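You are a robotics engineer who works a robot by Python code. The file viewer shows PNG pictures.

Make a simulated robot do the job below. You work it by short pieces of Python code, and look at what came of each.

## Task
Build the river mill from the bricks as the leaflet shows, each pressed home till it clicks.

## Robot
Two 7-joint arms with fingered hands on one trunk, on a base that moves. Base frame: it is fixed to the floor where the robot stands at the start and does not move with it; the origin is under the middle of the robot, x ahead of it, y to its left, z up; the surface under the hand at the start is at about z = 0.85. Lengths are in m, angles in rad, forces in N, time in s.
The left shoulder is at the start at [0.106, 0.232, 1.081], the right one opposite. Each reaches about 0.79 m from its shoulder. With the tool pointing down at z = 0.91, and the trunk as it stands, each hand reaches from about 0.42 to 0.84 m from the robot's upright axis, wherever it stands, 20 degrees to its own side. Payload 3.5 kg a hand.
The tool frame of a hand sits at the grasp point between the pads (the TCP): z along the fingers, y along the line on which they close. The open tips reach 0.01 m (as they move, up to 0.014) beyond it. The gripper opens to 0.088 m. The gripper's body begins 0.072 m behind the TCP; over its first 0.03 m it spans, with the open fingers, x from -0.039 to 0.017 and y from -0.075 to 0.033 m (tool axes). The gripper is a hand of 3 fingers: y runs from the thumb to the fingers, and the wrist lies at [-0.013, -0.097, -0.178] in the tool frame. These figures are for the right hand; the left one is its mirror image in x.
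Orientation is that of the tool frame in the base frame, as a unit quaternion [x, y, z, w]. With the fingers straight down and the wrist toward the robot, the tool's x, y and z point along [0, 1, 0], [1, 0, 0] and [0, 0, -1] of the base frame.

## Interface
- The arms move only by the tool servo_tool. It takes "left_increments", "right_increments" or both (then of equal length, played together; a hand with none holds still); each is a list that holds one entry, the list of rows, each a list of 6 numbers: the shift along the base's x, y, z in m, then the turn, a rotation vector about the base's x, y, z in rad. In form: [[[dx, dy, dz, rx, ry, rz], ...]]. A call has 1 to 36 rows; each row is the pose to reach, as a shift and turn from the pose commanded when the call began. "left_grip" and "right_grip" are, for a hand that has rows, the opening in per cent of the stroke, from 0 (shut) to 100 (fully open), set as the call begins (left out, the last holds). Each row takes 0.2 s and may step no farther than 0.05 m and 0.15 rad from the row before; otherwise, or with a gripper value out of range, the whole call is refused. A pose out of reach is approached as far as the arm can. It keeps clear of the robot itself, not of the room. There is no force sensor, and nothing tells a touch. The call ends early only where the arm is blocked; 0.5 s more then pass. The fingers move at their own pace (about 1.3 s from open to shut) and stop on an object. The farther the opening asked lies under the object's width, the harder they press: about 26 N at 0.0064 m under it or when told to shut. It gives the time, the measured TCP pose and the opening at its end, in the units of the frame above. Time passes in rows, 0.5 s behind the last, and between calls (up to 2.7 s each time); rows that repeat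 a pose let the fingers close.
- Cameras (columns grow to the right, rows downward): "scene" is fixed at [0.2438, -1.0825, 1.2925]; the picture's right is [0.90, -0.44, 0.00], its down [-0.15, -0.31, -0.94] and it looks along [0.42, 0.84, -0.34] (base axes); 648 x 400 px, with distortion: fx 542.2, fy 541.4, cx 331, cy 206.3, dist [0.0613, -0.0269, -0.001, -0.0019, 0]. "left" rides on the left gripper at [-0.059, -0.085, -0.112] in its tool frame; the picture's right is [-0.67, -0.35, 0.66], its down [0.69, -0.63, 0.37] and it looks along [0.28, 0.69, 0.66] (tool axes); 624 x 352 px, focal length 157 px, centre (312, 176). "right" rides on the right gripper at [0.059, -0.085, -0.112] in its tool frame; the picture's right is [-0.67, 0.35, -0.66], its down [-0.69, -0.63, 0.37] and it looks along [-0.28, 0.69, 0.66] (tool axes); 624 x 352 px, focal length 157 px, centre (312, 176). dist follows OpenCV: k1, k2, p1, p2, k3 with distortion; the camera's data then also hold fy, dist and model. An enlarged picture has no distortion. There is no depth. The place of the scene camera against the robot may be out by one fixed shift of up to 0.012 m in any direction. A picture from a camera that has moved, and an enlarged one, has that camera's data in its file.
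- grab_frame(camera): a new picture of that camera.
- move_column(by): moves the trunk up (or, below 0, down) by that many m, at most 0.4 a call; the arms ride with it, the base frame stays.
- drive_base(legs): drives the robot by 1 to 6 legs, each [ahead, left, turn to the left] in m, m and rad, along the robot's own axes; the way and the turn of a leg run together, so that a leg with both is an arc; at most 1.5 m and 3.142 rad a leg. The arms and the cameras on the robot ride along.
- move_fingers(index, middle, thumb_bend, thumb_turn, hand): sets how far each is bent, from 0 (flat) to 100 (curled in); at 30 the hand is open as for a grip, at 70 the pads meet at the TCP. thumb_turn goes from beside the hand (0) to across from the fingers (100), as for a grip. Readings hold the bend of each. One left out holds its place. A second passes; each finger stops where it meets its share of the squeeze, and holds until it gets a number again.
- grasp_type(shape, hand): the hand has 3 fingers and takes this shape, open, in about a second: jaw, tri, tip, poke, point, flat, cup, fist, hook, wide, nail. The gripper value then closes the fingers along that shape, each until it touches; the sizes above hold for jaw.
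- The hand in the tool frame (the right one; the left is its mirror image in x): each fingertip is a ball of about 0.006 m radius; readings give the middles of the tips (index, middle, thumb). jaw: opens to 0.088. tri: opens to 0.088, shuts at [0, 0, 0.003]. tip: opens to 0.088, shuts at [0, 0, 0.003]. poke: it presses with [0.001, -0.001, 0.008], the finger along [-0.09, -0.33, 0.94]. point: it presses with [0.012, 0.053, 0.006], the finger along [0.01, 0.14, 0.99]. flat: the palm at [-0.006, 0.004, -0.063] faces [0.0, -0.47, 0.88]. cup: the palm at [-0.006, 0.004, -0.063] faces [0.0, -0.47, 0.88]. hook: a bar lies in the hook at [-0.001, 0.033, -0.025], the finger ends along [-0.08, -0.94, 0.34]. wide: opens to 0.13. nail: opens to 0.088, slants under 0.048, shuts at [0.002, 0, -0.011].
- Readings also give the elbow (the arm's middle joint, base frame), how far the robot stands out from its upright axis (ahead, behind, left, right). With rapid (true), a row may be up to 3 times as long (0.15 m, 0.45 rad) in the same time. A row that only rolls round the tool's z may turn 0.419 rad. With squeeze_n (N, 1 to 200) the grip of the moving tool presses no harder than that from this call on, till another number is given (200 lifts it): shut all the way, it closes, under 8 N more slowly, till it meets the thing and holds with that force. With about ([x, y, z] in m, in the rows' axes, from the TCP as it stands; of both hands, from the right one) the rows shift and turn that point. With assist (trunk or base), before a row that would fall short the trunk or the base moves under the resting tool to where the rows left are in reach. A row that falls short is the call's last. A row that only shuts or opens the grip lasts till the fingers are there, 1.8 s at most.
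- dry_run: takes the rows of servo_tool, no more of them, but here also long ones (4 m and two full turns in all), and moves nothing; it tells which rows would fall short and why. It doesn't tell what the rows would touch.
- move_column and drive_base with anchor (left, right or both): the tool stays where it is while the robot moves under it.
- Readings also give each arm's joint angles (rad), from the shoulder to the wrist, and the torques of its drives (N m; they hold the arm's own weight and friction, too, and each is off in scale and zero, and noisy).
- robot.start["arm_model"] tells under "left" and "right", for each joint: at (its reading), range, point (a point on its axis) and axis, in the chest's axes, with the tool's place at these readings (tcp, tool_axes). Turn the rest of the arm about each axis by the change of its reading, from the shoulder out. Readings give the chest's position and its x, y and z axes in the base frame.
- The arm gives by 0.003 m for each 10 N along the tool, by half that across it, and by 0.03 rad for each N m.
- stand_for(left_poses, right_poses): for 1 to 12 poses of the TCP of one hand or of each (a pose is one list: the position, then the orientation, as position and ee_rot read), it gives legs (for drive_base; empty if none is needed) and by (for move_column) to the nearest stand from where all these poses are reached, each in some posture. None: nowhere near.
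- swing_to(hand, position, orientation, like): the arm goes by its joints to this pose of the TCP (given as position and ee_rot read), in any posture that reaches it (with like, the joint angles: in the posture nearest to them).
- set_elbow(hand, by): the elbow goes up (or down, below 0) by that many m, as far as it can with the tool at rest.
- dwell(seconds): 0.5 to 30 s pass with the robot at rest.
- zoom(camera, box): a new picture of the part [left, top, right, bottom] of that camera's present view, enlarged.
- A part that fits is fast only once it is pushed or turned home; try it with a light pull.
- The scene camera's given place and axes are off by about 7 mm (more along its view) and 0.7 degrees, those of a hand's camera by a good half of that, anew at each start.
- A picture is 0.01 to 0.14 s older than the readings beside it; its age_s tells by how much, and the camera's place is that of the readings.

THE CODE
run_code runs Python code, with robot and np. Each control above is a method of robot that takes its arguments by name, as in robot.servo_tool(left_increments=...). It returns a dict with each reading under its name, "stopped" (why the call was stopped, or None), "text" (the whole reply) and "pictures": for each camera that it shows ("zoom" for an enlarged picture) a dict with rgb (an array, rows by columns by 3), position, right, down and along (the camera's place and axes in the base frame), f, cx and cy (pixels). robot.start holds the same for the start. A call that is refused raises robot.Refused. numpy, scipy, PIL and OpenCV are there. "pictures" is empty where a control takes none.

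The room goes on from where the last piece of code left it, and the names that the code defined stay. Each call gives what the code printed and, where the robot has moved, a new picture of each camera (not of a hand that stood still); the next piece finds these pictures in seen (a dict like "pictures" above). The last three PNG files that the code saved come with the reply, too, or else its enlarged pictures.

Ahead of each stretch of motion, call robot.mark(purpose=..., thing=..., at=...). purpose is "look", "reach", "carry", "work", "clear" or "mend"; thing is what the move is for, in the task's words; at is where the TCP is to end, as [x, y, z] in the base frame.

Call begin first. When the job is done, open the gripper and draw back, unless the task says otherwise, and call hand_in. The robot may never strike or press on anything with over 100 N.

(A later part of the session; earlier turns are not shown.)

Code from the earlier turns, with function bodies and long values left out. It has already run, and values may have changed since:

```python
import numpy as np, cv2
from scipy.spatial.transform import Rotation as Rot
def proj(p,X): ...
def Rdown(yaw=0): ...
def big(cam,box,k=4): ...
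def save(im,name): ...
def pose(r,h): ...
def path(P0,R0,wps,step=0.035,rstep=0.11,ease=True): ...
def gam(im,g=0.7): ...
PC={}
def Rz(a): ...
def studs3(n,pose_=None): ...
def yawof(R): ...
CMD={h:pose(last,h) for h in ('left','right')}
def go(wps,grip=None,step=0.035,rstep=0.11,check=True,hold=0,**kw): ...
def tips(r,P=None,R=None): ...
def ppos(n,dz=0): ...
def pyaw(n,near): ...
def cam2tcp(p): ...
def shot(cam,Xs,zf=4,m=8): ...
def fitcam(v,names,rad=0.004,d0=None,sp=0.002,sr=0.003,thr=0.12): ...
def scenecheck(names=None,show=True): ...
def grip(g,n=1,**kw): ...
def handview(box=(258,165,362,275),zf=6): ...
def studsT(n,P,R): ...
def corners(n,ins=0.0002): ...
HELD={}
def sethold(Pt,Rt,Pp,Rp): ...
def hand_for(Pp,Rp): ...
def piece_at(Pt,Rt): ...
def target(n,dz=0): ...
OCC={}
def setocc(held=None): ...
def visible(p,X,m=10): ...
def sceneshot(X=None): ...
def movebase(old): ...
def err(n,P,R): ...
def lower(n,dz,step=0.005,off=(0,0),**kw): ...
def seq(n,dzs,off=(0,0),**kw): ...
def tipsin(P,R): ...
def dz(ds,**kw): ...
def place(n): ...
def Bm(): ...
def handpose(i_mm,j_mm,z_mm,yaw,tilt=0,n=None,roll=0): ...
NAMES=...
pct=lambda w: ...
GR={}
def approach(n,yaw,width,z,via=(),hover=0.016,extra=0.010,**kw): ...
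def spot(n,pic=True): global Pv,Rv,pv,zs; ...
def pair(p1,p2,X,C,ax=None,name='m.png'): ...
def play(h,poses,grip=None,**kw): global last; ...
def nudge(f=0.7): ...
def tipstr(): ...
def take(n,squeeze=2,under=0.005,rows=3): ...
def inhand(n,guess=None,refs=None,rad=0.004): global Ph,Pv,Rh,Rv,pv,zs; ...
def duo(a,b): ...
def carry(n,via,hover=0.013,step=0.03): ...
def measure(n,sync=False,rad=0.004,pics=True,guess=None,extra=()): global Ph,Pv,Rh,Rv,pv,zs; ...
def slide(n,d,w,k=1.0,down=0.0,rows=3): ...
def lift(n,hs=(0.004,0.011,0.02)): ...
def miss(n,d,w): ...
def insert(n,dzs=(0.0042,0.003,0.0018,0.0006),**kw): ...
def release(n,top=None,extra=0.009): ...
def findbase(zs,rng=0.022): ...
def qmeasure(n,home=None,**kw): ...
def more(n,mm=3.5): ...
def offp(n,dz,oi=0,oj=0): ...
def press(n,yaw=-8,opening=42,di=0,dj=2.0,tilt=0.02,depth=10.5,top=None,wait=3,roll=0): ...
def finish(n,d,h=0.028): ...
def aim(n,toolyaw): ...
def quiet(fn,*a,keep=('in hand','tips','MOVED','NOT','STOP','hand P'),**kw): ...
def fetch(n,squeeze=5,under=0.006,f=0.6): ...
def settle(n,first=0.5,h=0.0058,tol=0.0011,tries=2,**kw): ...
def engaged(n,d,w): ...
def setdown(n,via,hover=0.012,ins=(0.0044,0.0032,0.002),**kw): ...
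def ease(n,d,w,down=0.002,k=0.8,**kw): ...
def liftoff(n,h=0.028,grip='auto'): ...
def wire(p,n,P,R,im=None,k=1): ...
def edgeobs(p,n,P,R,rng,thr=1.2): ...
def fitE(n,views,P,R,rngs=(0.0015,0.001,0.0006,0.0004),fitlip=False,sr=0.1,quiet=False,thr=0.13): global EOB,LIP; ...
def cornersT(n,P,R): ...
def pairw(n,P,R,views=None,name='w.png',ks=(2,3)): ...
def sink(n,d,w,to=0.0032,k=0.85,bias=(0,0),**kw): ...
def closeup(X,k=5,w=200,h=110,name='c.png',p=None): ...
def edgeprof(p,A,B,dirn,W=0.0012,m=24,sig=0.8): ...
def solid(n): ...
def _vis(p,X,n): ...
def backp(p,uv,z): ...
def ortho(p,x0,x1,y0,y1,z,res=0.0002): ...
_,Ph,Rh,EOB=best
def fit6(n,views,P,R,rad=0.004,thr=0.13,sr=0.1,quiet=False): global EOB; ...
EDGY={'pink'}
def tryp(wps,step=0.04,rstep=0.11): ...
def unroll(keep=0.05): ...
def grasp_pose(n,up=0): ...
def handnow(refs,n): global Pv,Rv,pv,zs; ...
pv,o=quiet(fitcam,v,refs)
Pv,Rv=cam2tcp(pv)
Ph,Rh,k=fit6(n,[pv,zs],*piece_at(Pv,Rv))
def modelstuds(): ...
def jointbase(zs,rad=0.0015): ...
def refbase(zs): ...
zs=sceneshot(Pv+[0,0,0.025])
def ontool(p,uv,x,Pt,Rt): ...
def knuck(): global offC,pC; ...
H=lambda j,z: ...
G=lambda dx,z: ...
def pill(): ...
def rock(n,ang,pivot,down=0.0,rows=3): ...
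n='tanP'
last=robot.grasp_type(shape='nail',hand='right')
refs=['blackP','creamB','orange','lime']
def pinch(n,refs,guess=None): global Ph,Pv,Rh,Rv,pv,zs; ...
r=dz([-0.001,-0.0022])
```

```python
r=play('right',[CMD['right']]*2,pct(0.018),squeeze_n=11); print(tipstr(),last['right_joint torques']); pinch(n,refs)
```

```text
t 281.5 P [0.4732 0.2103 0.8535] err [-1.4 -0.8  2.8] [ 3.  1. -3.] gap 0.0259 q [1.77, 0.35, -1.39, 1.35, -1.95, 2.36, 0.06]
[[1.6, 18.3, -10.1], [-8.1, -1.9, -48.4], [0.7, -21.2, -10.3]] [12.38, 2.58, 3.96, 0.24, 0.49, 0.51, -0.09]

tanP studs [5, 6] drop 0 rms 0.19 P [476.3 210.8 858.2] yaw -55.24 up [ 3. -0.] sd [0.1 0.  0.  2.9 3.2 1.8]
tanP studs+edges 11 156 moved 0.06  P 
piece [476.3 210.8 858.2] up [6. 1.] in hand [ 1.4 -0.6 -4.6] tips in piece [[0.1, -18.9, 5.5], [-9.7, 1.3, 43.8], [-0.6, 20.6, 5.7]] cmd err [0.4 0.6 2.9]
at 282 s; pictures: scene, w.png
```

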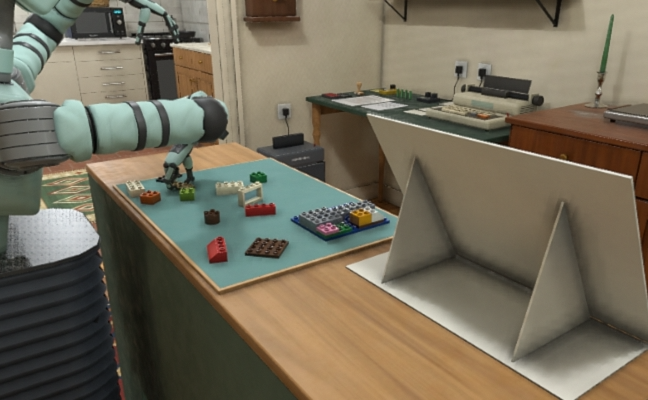

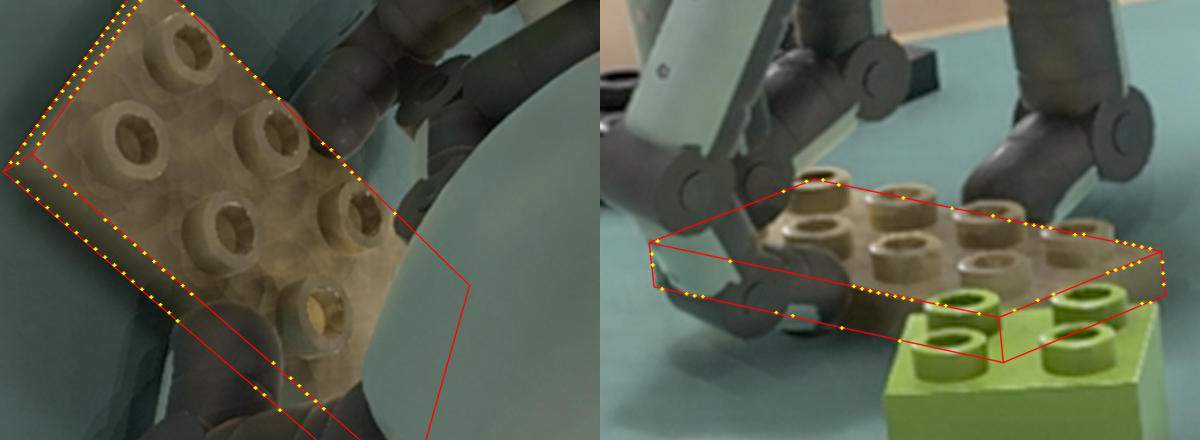

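```python
aim(n,-90); robot.mark(purpose='carry',thing=NAMES[n],at=hand_for(*target(n))[0].tolist())
r=dz([0.002,0.003,0.009,0.016]); pinch(n,refs,guess=(Ph+[0,0,0.0125],Rh)); print(last['right_finger_gap'])
```

```text
aim (7, 4, 0.0192, 0) off 0.4
t 282.7 P [0.4716 0.2083 0.867 ] err [-3.  -2.8  0.3] [ 3.  1. -3.] gap 0.0254 q [1.79, 0.37, -1.38, 1.37, -1.93, 2.38, 0.06]
[14.74, 3.12, 4.96, -0.52, 0.28, 0.44, -0.05] [[0.7, 17.9, -9.3], [-8.1, -1.9, -48.4], [0.7, -21.2, -10.3]]

tanP studs [6, 7] drop 0 rms 0.16 P [474.3 209.  870.4] yaw -55.41 up [ 60. -93.] sd [0.  0.  0.  2.5 3.4 1.7]
tanP studs+edges 12 177 moved 0.16  P 
piece [474.2 209.  870.4] up [114.  -3.] in hand [ 1.1 -0.1 -3.6] tips in piece [[-1.1, -18.0, 5.5], [-14.2, 1.7, 43.5], [-1.0, 21.1, 6.6]] cmd err [-1.1 -1.2  0. ]
0.0254
at 283 s; pictures: scene, right, w.png
```

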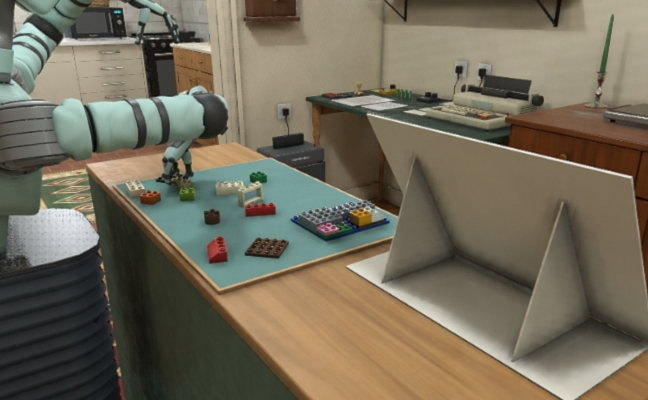

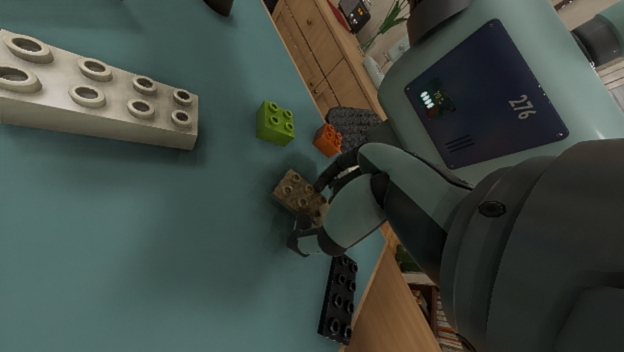

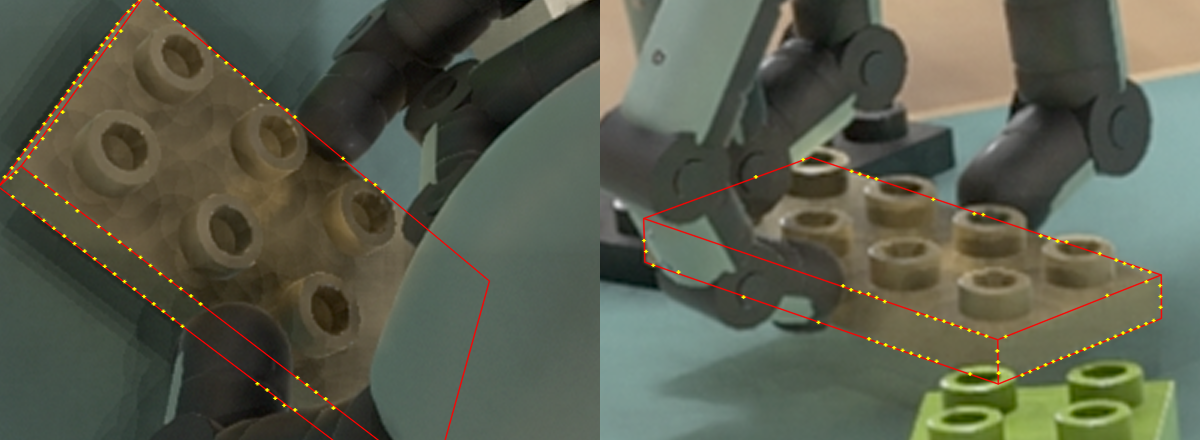

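```python
yb=pyaw('creamB',-102); print(yb)
Rb=Rdown(np.radians(yb)); Pb=ppos('creamB',0.0235)-Rb[:,0]*0.001
P0,R0=CMD['right']
r=go([(P0+[0.008,-0.008,0.018],Rdown(np.radians(-140))),(Pb+[-0.02,0.018,0.014],Rdown(np.radians(yb-7))),(Pb+[0,0,0.006],Rb)],step=0.035,rstep=0.13,squeeze_n=4)
refs=['creamB','green','window','lime']
if r: pinch(n,refs,guess=piece_at(*pose(last,'right'))); print(last['right_finger_gap'])
```

```text
-102.42207044316984
t 284.6 P [0.5714 0.1234 0.8881] err [-0.8 -0.6  0.5] [-2.  2. -2.] gap 0.0255 q [2.08, 0.53, -1.78, 1.43, -2.06, 2.34, -0.88]

tanP studs [2, 0] drop 0 rms 0.0 P [574.5 125.  890.8] yaw -12.85 up [118.  -1.] sd [ 3.9  3.6  4.7 64.6 97.  38.3]
tanP studs+edges 0 88 moved 2.66  P 
piece [572.6 123.8 892.2] up [240. -18.] in hand [ 0.9  1.  -4.1] tips in piece [[-1.8, -17.0, 4.7], [-18.9, 4.1, 39.9], [-1.2, 22.1, 6.4]] cmd err [-0.3  0.9  0.5]
0.0255
at 285 s; pictures: scene, right, w.png
```

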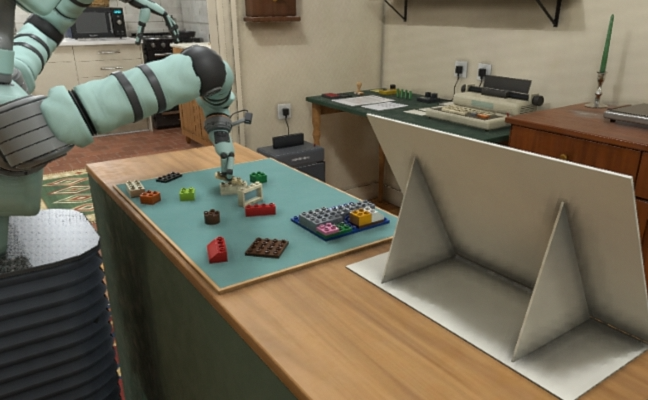

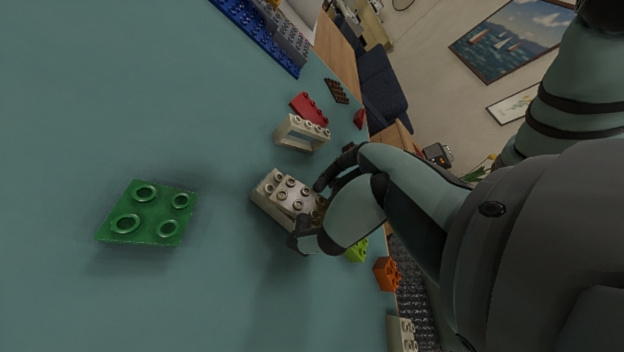

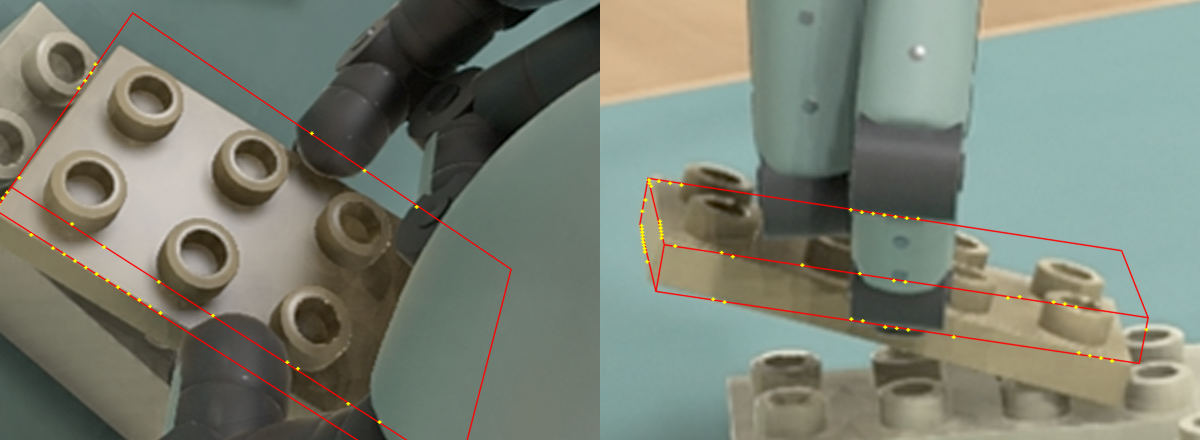

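```python
best=None
for roll in (0.3,0.38,0.46):
  for dzz in (-0.001,-0.003):
    R_=Rot.from_rotvec(-roll*Rv[:,1]).as_matrix()@Rz(np.radians(-12.5))
    if (R_[:,2]@Rv[:,0])<0: R_=Rot.from_rotvec(roll*Rv[:,1]).as_matrix()@Rz(np.radians(-12.5))
    P_,R_,k=fitE(n,[pv,zs],np.array([0.572,0.124,0.8922+dzz]),R_,rngs=(0.003,0.002,0.0015,0.001,0.0006,0.0004),sr=0.3,quiet=True)
    if best is None or len(EOB)+15*k>best[0]: best=(len(EOB)+15*k,P_,R_,EOB)
_,Ph,Rh,EOB=best; sethold(Pv,Rv,Ph,Rh); Rc=Rz(np.radians(yb+90))
print(_,Ph,Rh[:,2]@Rc,'corners vs cream',((cornersT(n,Ph,Rh)-ppos('creamB'))@Rc*1000).round(1)[[0,3,6,1]],'tips',((tips(last,Pv,Rv)-Ph)@Rh*1000).round(1).tolist()); pairw(n,Ph,Rh)
```

```text
497 [0.57146983 0.12558956 0.88951565] [0.34707326 0.00287132 0.93783362] corners vs cream [[-32.2 -13.8  42.6]
 [-31.6  17.8  42.3]
 [-29.4  17.9  48.3]
 [ 27.5 -15.1  20.5]] tips [[-1.2, -18.5, 7.8], [-22.9, 2.3, 40.5], [-2.3, 20.6, 8.9]]
at 285 s; pictures: w.png
```

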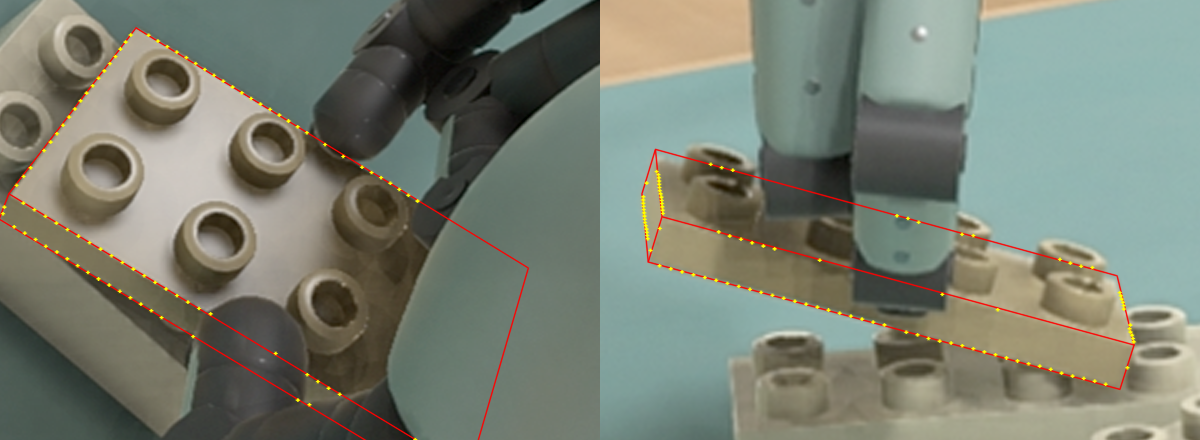

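```python
robot.mark(purpose='mend',thing=NAMES[n],at=(CMD['right'][0]-[0,0,0.012]).tolist())
P0,R0=CMD['right']; x=R0[:,0]
play('right',[(P0-x*0.001-[0,0,0.003],R0),(P0-x*0.0015-[0,0,0.006],R0),(P0-x*0.0015-[0,0,0.0085],R0)])
play('right',[(P0-x*0.0015-[0,0,0.009],R0),(P0-x*0.0015-[0,0,0.011],R0),(P0-x*0.0015-[0,0,0.0125],R0)],pct(0.038),squeeze_n=200)
refs=['green','window','lime','redA']
pinch(n,refs,guess=(np.r_[Ph[:2],0.8815]-x*0.001,Rz(np.radians(-12.5))))
```

```text
t 285.4 P [0.5679 0.1242 0.8811] err [-2.8 -0.1  2. ] [-2.  0. -2.] gap 0.026 q [2.06, 0.53, -1.78, 1.44, -2.06, 2.33, -0.86]
t 287.2 P [0.57   0.1225 0.8757] err [-0.7 -1.8  0.6] [-2.  2. -2.] gap 0.0376 q [2.04, 0.53, -1.78, 1.44, -2.07, 2.32, -0.85]

tanP studs [5, 3] drop 0 rms 0.27 P [570.3 125.2 881.4] yaw -12.78 up [2. 6.] sd [0.1 0.1 0.1 4.5 2.8 2.5]
tanP studs+edges 8 204 moved 0.13  P 
piece [570.3 125.2 881.3] up [ 3. -3.] in hand [ 0.4 -1.3 -6.7] tips in piece [[1.5, -26.2, 3.2], [-7.8, 2.0, 33.9], [1.3, 25.1, 4.6]] cmd err [-1.1 -0.2 -0.5]
at 287 s; pictures: scene, right, w.png
```

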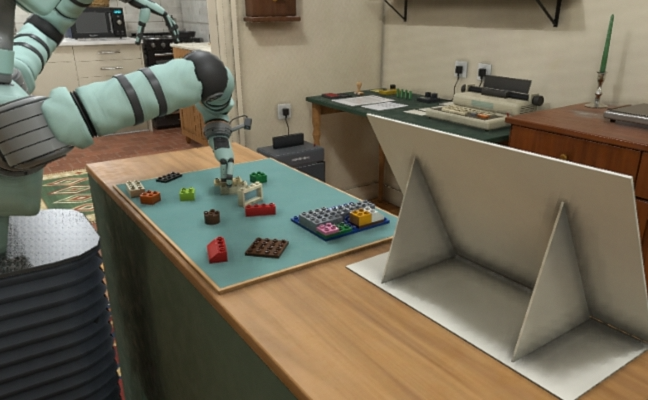

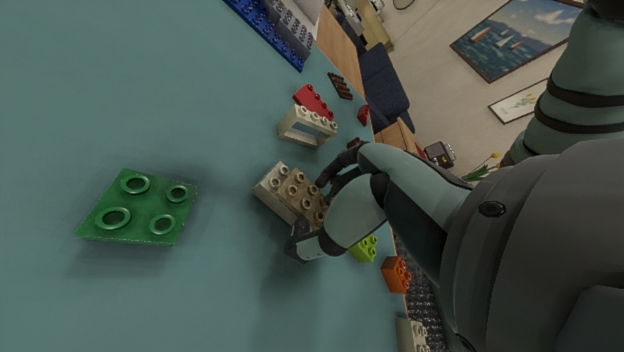

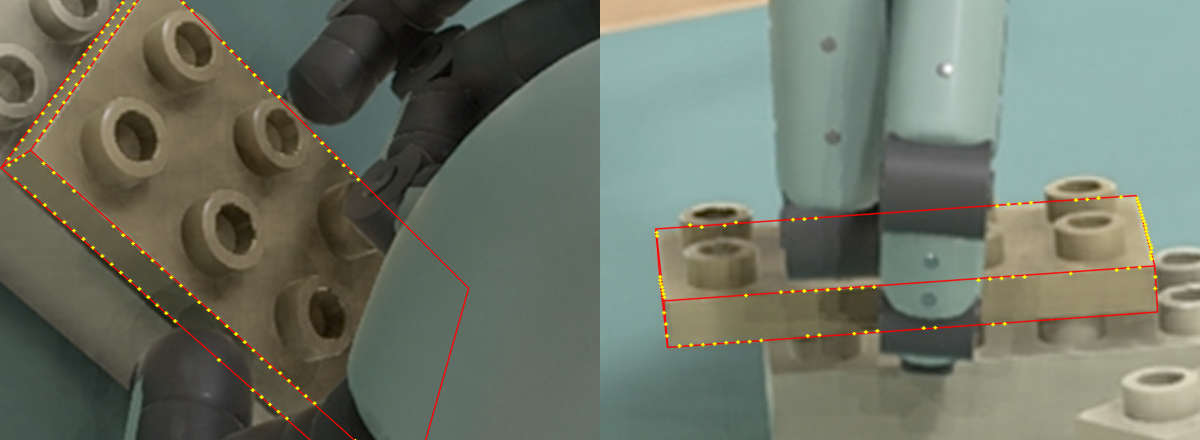

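```python
vr=big('right',[295,130,375,210],6)
for k in ('position','right','down','along'): vr[k]=pv[k]
a=cv2.resize(gam(vr['rgb'],0.5),None,fx=2,fy=2,interpolation=cv2.INTER_CUBIC)
for X in tips(last,Pv,Rv): cv2.circle(a,tuple((proj(vr,X)[0]*2).astype(int)),4,(255,0,0),-1)
save(a[:800,:900],'r.png'); closeup(Ph+[0,0,0.015],k=5,w=160,h=160,p=zs); print(tipstr())
```

```text
[[1.7, 24.9, -9.9], [-7.3, -3.4, -40.6], [1.8, -26.4, -11.2]]
at 287 s; pictures: r.png, c.png
```

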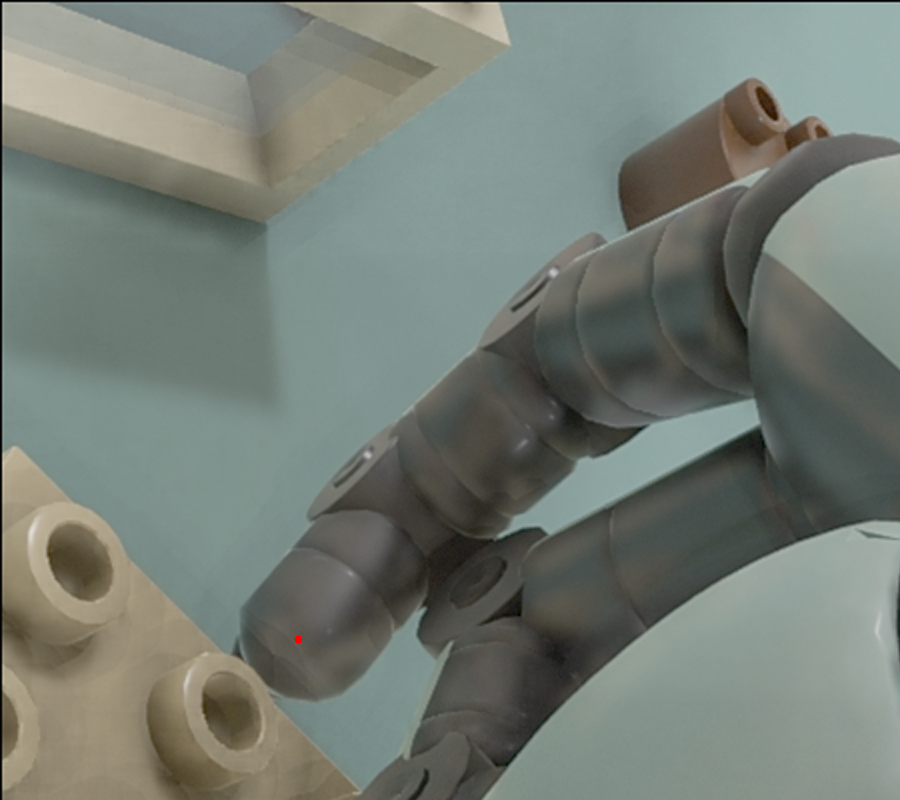

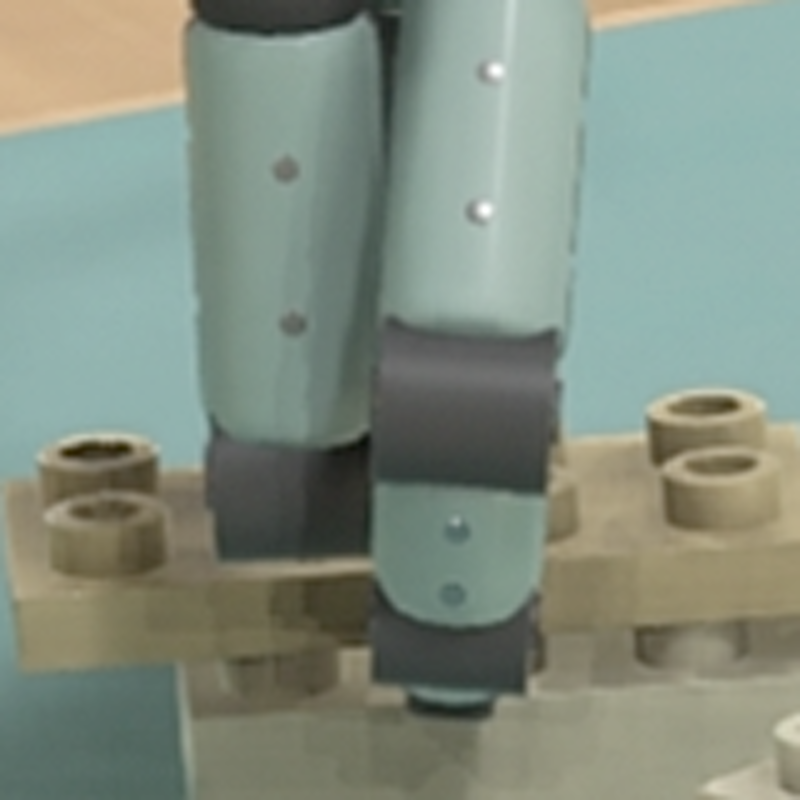

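```python
print(ontool(vr,(177.5,234),0.0085,Pv,Rv),ontool(vr,(267.5,145),0.011,Pv,Rv))
P0,R0=CMD['right']; Q=Rot.from_rotvec(-0.065*R0[:,0]).as_matrix(); c=P0+R0@np.array([0,-0.001,-0.0108])
H=(c+Q@(P0-c)+[0,0,0.0002]-R0[:,0]*0.0006-R0[:,1]*0.0,Q@R0)
play('right',[H,H]); 
play('right',[H]*3,pct(0.0255),squeeze_n=5); print(tipstr())
sethold(*[a for a in (Pv+(H[0]-P0),Q@Rv)],Ph,Rh)
robot.mark(purpose='carry',thing=NAMES[n],at=hand_for(*target(n))[0].tolist())
dz([0.005,0.012]); pinch(n,refs,guess=(Ph+[0,0,0.0115],Rh))
```

```text
[  8.5  35.  -18.6] [ 11.   42.8 -37.8]
t 287.8 P [0.5687 0.1229 0.8759] err [-1.3 -0.9  0.5] [-2. -1. -4.] gap 0.0376 q [2.07, 0.48, -1.83, 1.4, -2.06, 2.37, -0.9]
t 289.2 P [0.5689 0.1225 0.8758] err [-1.1 -1.3  0.4] [ 0. -3. -4.] gap 0.0266 q [2.07, 0.48, -1.83, 1.4, -2.06, 2.36, -0.9]
[[-0.1, 18.8, -9.9], [-7.9, -3.7, -45.6], [0.5, -20.5, -12.1]]
t 289.9 P [0.5689 0.1235 0.8867] err [-1.1 -0.3 -0.7] [ 0. -3. -4.] gap 0.0264 q [2.1, 0.48, -1.84, 1.4, -2.05, 2.38, -0.92]
[14.33, 3.88, 4.15, -2.54, 0.0, 0.35, -0.04] [[1.6, 18.9, -10.4], [-8.2, -2.9, -47.9], [0.3, -20.7, -11.0]]

tanP studs [5, 4] drop 0 rms 0.12 P [570.8 124.5 893.2] yaw -11.99 up [8. 9.] sd [0.  0.1 0.  3.9 2.1 2.2]
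tanP studs+edges 9 203 moved 0.07  P 
piece [570.8 124.6 893.2] up [ 7. -7.] in hand [ 1.6 -0.4 -6.5] tips in piece [[-0.3, -19.1, 5.0], [-10.1, 4.9, 41.1], [-1.1, 20.5, 3.4]] cmd err [-1.   0.4 -0.7]
at 290 s; pictures: scene, right, w.png
```

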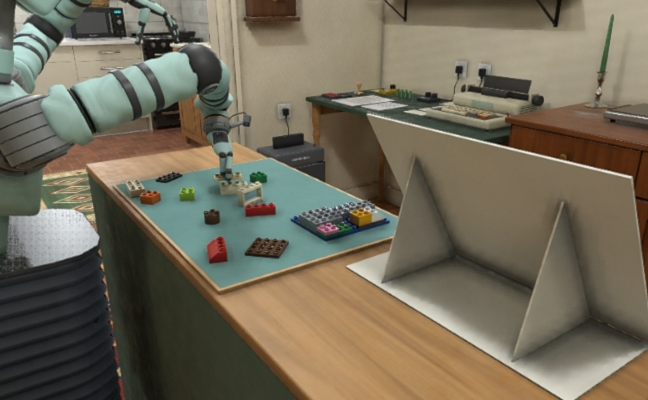

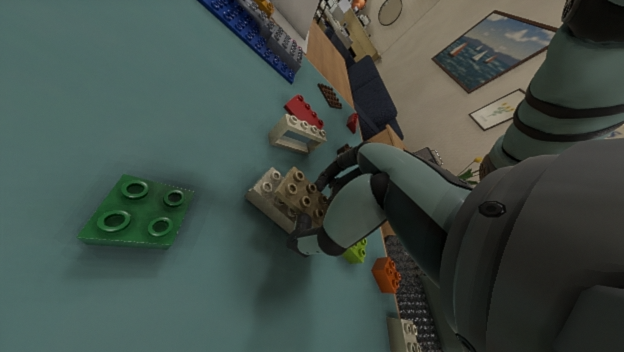

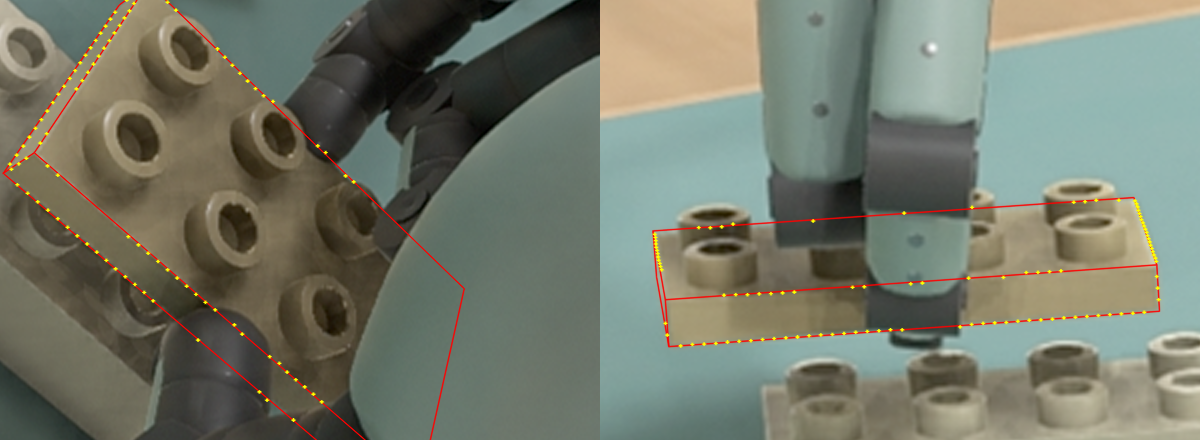

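```python
Hf=offp(n,0.011,0,0.001); Rm=lambda t:Rot.from_rotvec(t*Rot.from_matrix(Hf[1]@CMD['right'][1].T).as_rotvec()).as_matrix()@CMD['right'][1]
r=go([(np.array([0.595,0.112,0.908]),Rm(0.1)),(np.array([0.70,-0.03,0.918]),Rm(0.65)),offp(n,0.028,0,0.002),Hf],step=0.032,rstep=0.09)
if r and not r.get('bad'): d,w=qmeasure(n)
```

```text
t 293.2 P [ 0.7506 -0.1546  0.8896] err [-1.9 -1.1  1.3] [3. 1. 2.] gap 0.0264 q [2.02, 0.98, -2.07, 1.2, -2.22, 1.82, -1.58]
cmd err [-1.6 -0.9  1.1] [2. 3. 1.] | in hand [ 1.6 -0.4 -6.4] tips [[-0.2, -19.0, 5.1], [-10.0, 4.8, 41.3], [-1.1, 20.6, 3.5]] | >> tanP off target (i,j,up) mm [-1.68  0.29 11.94] turn mrad [-2.  2.  1.] | tanP studs [6, 3] drop 0 rms 0.2 | tanP studs+edges 9 205 moved 0.1
at 293 s; pictures: scene, right, m.png
```

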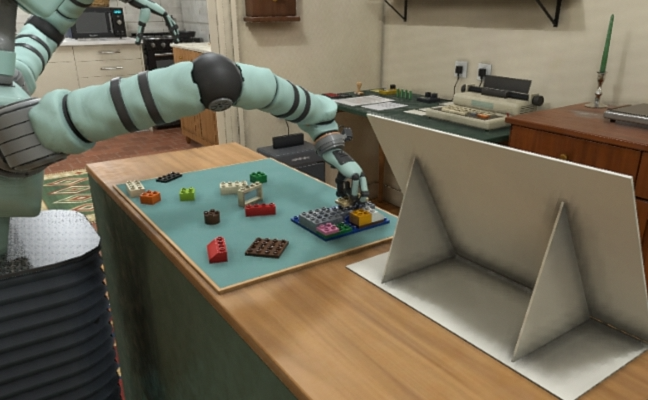

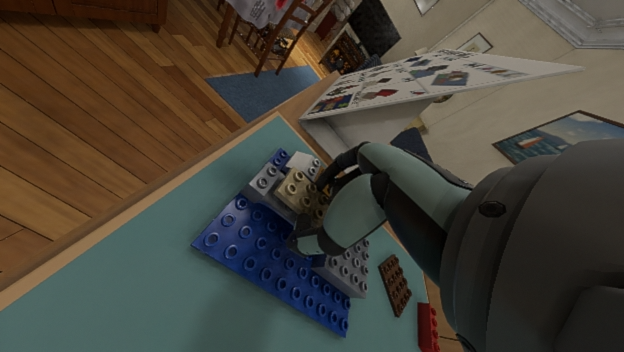

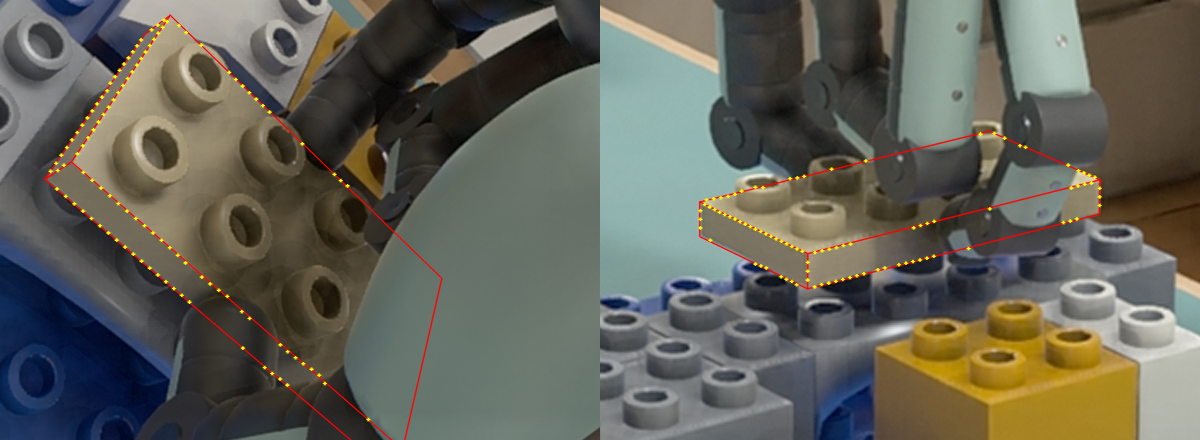

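```python
nudge(0.7); go([offp(n,0.008,0,0),offp(n,0.0050,0,-0.0002)],step=0.004,rstep=0.02,check=False); d,w=qmeasure(n); print(last['right_joint torques'])
```

```text
t 294.8 P [ 0.7532 -0.1565  0.8827] err [ 0.6 -1.9  0.3] [-2. -1.  2.] gap 0.026 q [2.0, 0.97, -2.07, 1.18, -2.21, 1.81, -1.57]
cmd err [ 0.7 -0.1 -0.1] [-3.  1.  1.] | in hand [ 2.2 -0.3 -6.3] tips [[-0.8, -18.9, 5.1], [-10.4, 4.5, 40.2], [0.8, 20.6, 3.1]] | >> tanP off target (i,j,up) mm [ 1.28 -0.46  4.9 ] turn mrad [ -3. -11. -28.] | tanP studs [6, 3] drop 0 rms 0.23 | tanP studs+edges 9 222 moved 0.14 
[15.44, 3.2, 3.56, -2.93, -0.44, 0.14, 0.0]
at 295 s; pictures: scene, right, m.png
```

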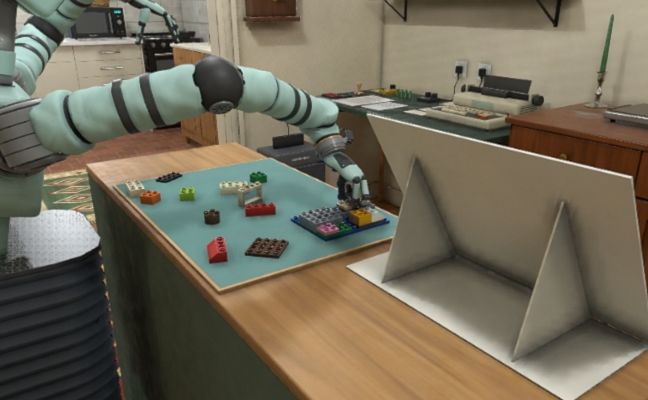

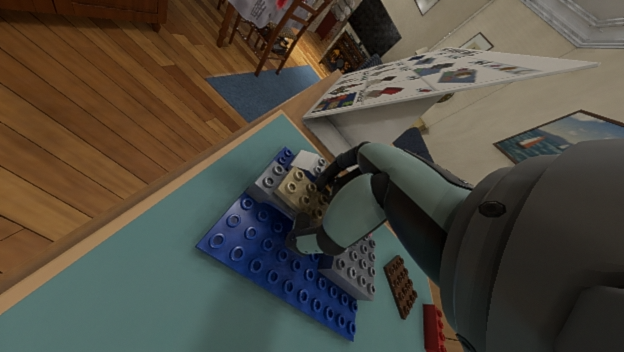

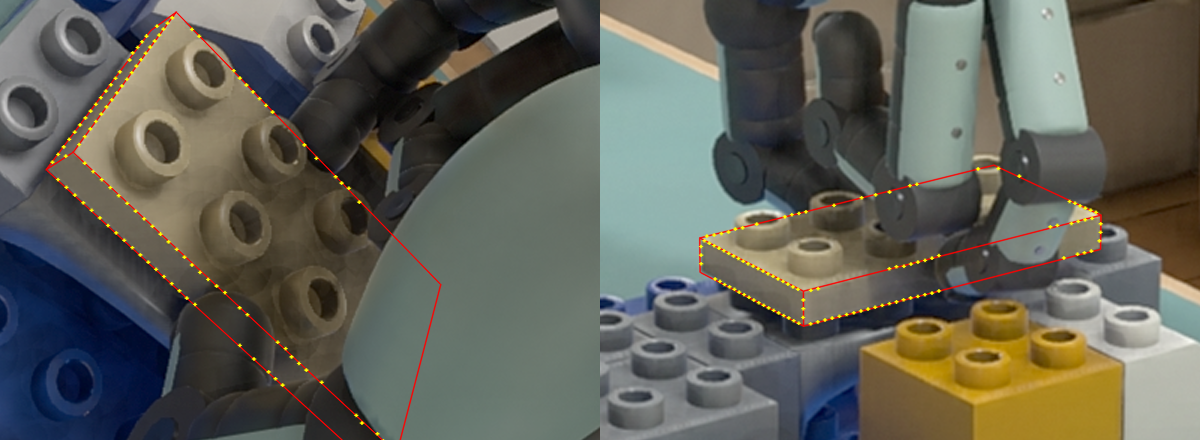

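```python
slide(n,d,w,k=0.9,down=0.0009,rows=3); d,w=qmeasure(n); print(last['right_joint torques'])
```

```text
t 295.7 P [ 0.7513 -0.1555  0.8827] err [-0.2 -1.1  1.2] [ 0. -2. -3.] gap 0.026 q [2.0, 0.98, -2.06, 1.21, -2.22, 1.79, -1.56]
cmd err [ 0.4 -0.1 -0. ] [-0. -3. -4.] | in hand [ 2.3 -0.2 -6.3] tips [[-0.6, -18.9, 5.0], [-10.8, 4.3, 40.2], [0.3, 20.7, 3.1]] | >> tanP off target (i,j,up) mm [-0.07 -0.16  4.05] turn mrad [ -3. -12.  -2.] | tanP studs [6, 3] drop 0 rms 0.17 | tanP studs+edges 9 214 moved 0.07 
[15.2, 2.98, 3.61, -2.65, -0.3, 0.06, 0.0]
at 296 s; pictures: scene, m.png
```

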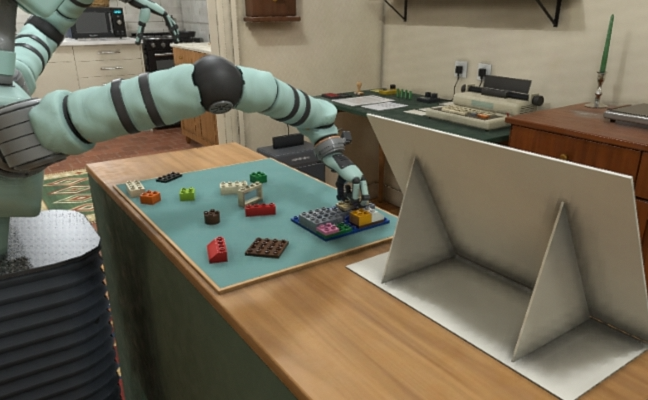

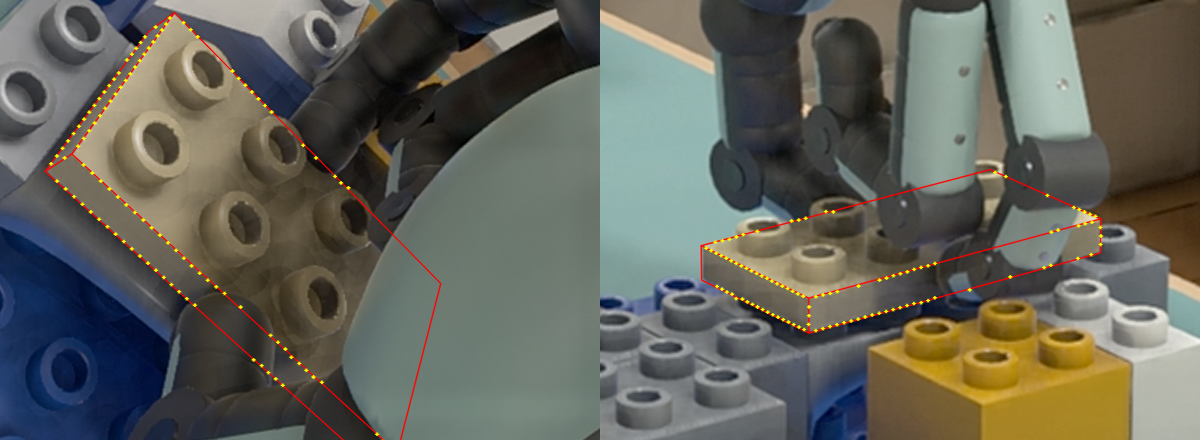

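```python
P0,R0=CMD['right']; play('right',[(P0-[0,0,0.0009],R0)])
robot.mark(purpose='work',thing=NAMES[n],at=handpose(4,0,18,-90,0,n)[0].tolist())
P0,R0=CMD['right']; J=Bm()[:,1]
play('right',[(P0+J*0.0004,R0),(P0+J*0.0012+[0,0,0.001],R0)]+[(P0+J*0.0012+[0,0,h_],R0) for h_ in (0.004,0.011,0.021,0.031,0.037)],pct(0.037),squeeze_n=200)
d,w=qmeasure(n,home=0.0034)
```

```text
t 296.1 P [ 0.7517 -0.1555  0.8795] err [ 0.2 -1.1 -1.1] [ 0. -2. -1.] gap 0.026 q [2.0, 0.98, -2.06, 1.21, -2.22, 1.79, -1.56]
t 298.7 P [ 0.7506 -0.1527  0.9185] err [-0.7  0.5  0.9] [ 0. -2. -1.] gap 0.0368 q [2.08, 1.0, -2.08, 1.21, -2.21, 1.85, -1.63]
cmd err [-0.2  0.4 -0.2] [ 1. -4. -3.] | in hand [ 2.4 -0.3 30.1] tips [[-1.4, -22.1, 41.7], [-11.6, 5.8, 69.7], [-2.2, 27.2, 39.5]] | >> tanP off target (i,j,up) mm [-0.05 -0.1   3.54] turn mrad [-1. -1.  0.] | tanP studs [6, 8] drop 0 rms 0.17 | tanP studs+edges 14 303 moved 0.11
at 299 s; pictures: scene, right, m.png
```

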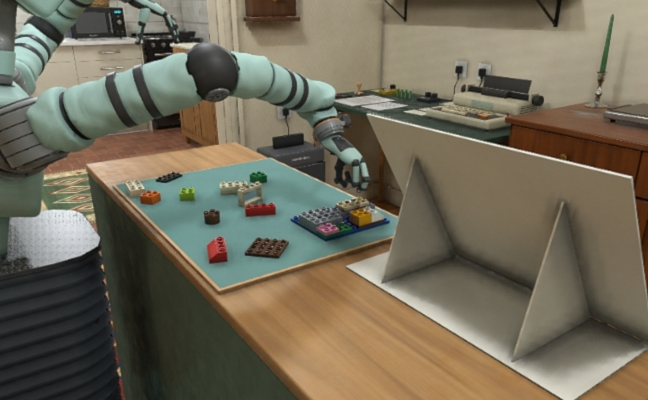

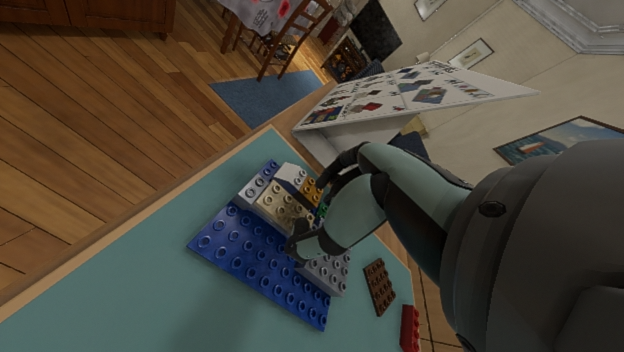

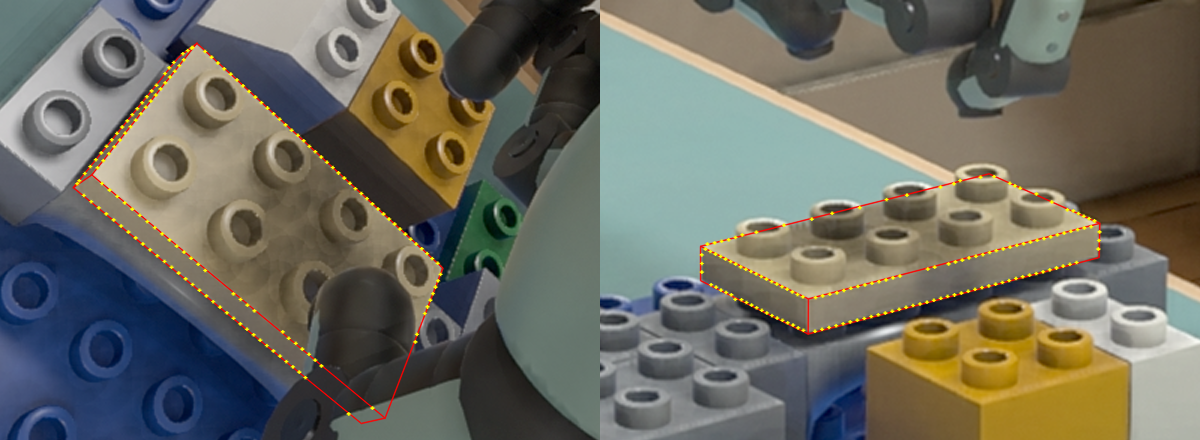

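```python
def press(n,yaw=-8,opening=42,di=0,dj=2.0,tilt=0.02,depth=10.5,top=None,wait=3,roll=0,hover=22.5,rstep=0.1):
    top=(PC[n]['h'] if top is None else top)*1000; P0,R0=CMD['right']
    H=handpose(di,dj,top+hover,yaw,tilt,n,roll); ps=path(P0,R0,[H],0.01,rstep,ease=False); ps+=[H]*max(0,wait-len(ps))
    zs_=([top+22] if hover>25 else [])+np.arange(top+18,top+12-depth+0.5,-3.0).tolist()+[top+12-depth]
    ps+=[handpose(di,dj,z,yaw,tilt,n,roll) for z in zs_]
    r=play('right',ps,opening); print('torque q1',r['right_joint torques'][0])
    o=qmeasure(n,home=0.0002); print('tips',((tips(last,Pv,Rv)-Ph)@Bm()*1000).round(1).tolist()); return o
last=robot.grasp_type(shape='jaw',hand='right')
nudge(0.6); d,w=press(n,yaw=-90,opening=9,di=4.3,dj=0.5,tilt=0.09,depth=9.5,wait=5,hover=27)
```

```text
t 302.6 P [ 0.758  -0.1544  0.9034] err [-0.2 -2.1 10.8] [ -3. -11.   3.] gap 0.0071 q [2.03, 0.93, -2.1, 1.14, -2.22, 1.84, -1.62]
torque q1 4.1
cmd err [ 0.8 -0.8  9.9] [ -4. -12.   0.] | in hand [-5.3 -2.  18.2] tips [[9.9, -8.4, 15.3], [-4.3, -9.4, 16.9], [5.8, 2.9, 17.3]] | >> tanP off target (i,j,up) mm [-0.15 -0.13  0.49] turn mrad [31.  8. -1.] | tanP studs [4, 5] drop 0 rms 0.2 | tanP studs+edges 9 250 moved 0.27 
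tips [[9.9, -8.4, 15.3], [-4.3, -9.4, 16.9], [5.8, 2.9, 17.3]]
at 303 s; pictures: scene, right, m.png
```

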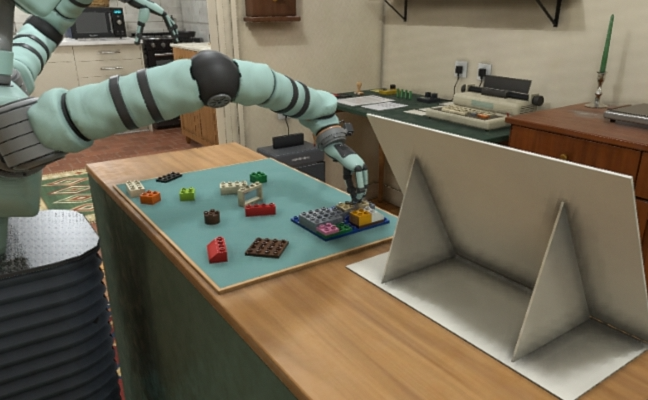

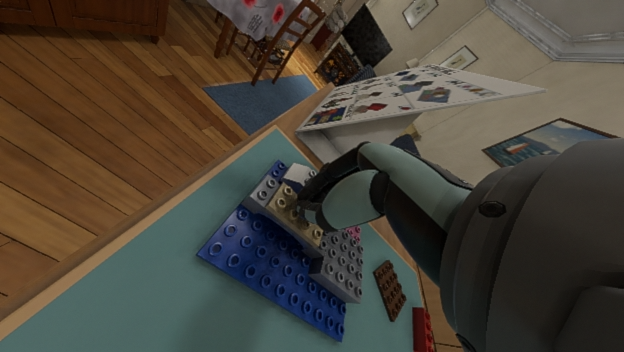

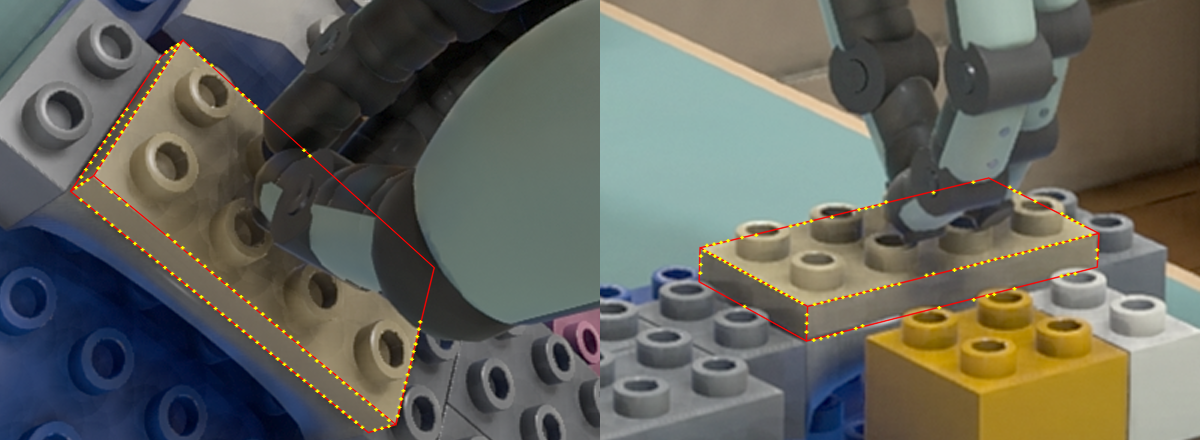

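```python
def repress(n,di,dj,yaw=-90,tilt=0.05,depth=9.5,top=None,roll=0,up=0.0135,grip=None):
    top=(PC[n]['h'] if top is None else top)*1000; P0,R0=CMD['right']
    ps=[(P0+[0,0,up/2],R0),(P0+[0,0,up],R0)]+[handpose(di,dj,z,yaw,tilt,n,roll) for z in [top+17.5,top+15]+np.arange(top+12,top+12-depth+0.5,-3.0).tolist()+[top+12-depth]]
    r=play('right',ps,grip); print('torque q1',r['right_joint torques'][0])
    o=qmeasure(n,home=0.0001); print('tips',((tips(last,Pv,Rv)-Ph)@Bm()*1000).round(1).tolist()); return o
d,w=repress(n,-0.5,8.5,tilt=0.07)
```

```text
t 304.8 P [ 0.7512 -0.1406  0.9011] err [-1.1  4.5  8.5] [8. 0. 5.] gap 0.0079 q [2.04, 0.95, -2.08, 1.18, -2.2, 1.84, -1.6]
torque q1 6.46
BASE joint fit poor 0 9 | BASE search 0.113 [ -4.5  13.  125.7] | BASE MOVED [-0.1 -0.4  0.  -6.2] | cmd err [-0.9  5.2  8.1] [ 8. -0.  2.] | in hand [-2.3 -3.8 17. ] tips [[5.0, -13.5, 15.0], [-8.0, -12.0, 14.7], [0.2, 8.7, 13.4]] | >> tanP off target (i,j,up) mm [-0.09 -0.37 -0.22] turn mrad [-4.  1.  1.] | tanP studs [1, 1] drop 0 rms 0.0 | tanP studs+edges 2 126 moved 0.35 
tips [[5.0, -13.5, 15.0], [-8.0, -12.0, 14.7], [0.2, 8.7, 13.4]]
at 305 s; pictures: scene, right, m.png
```

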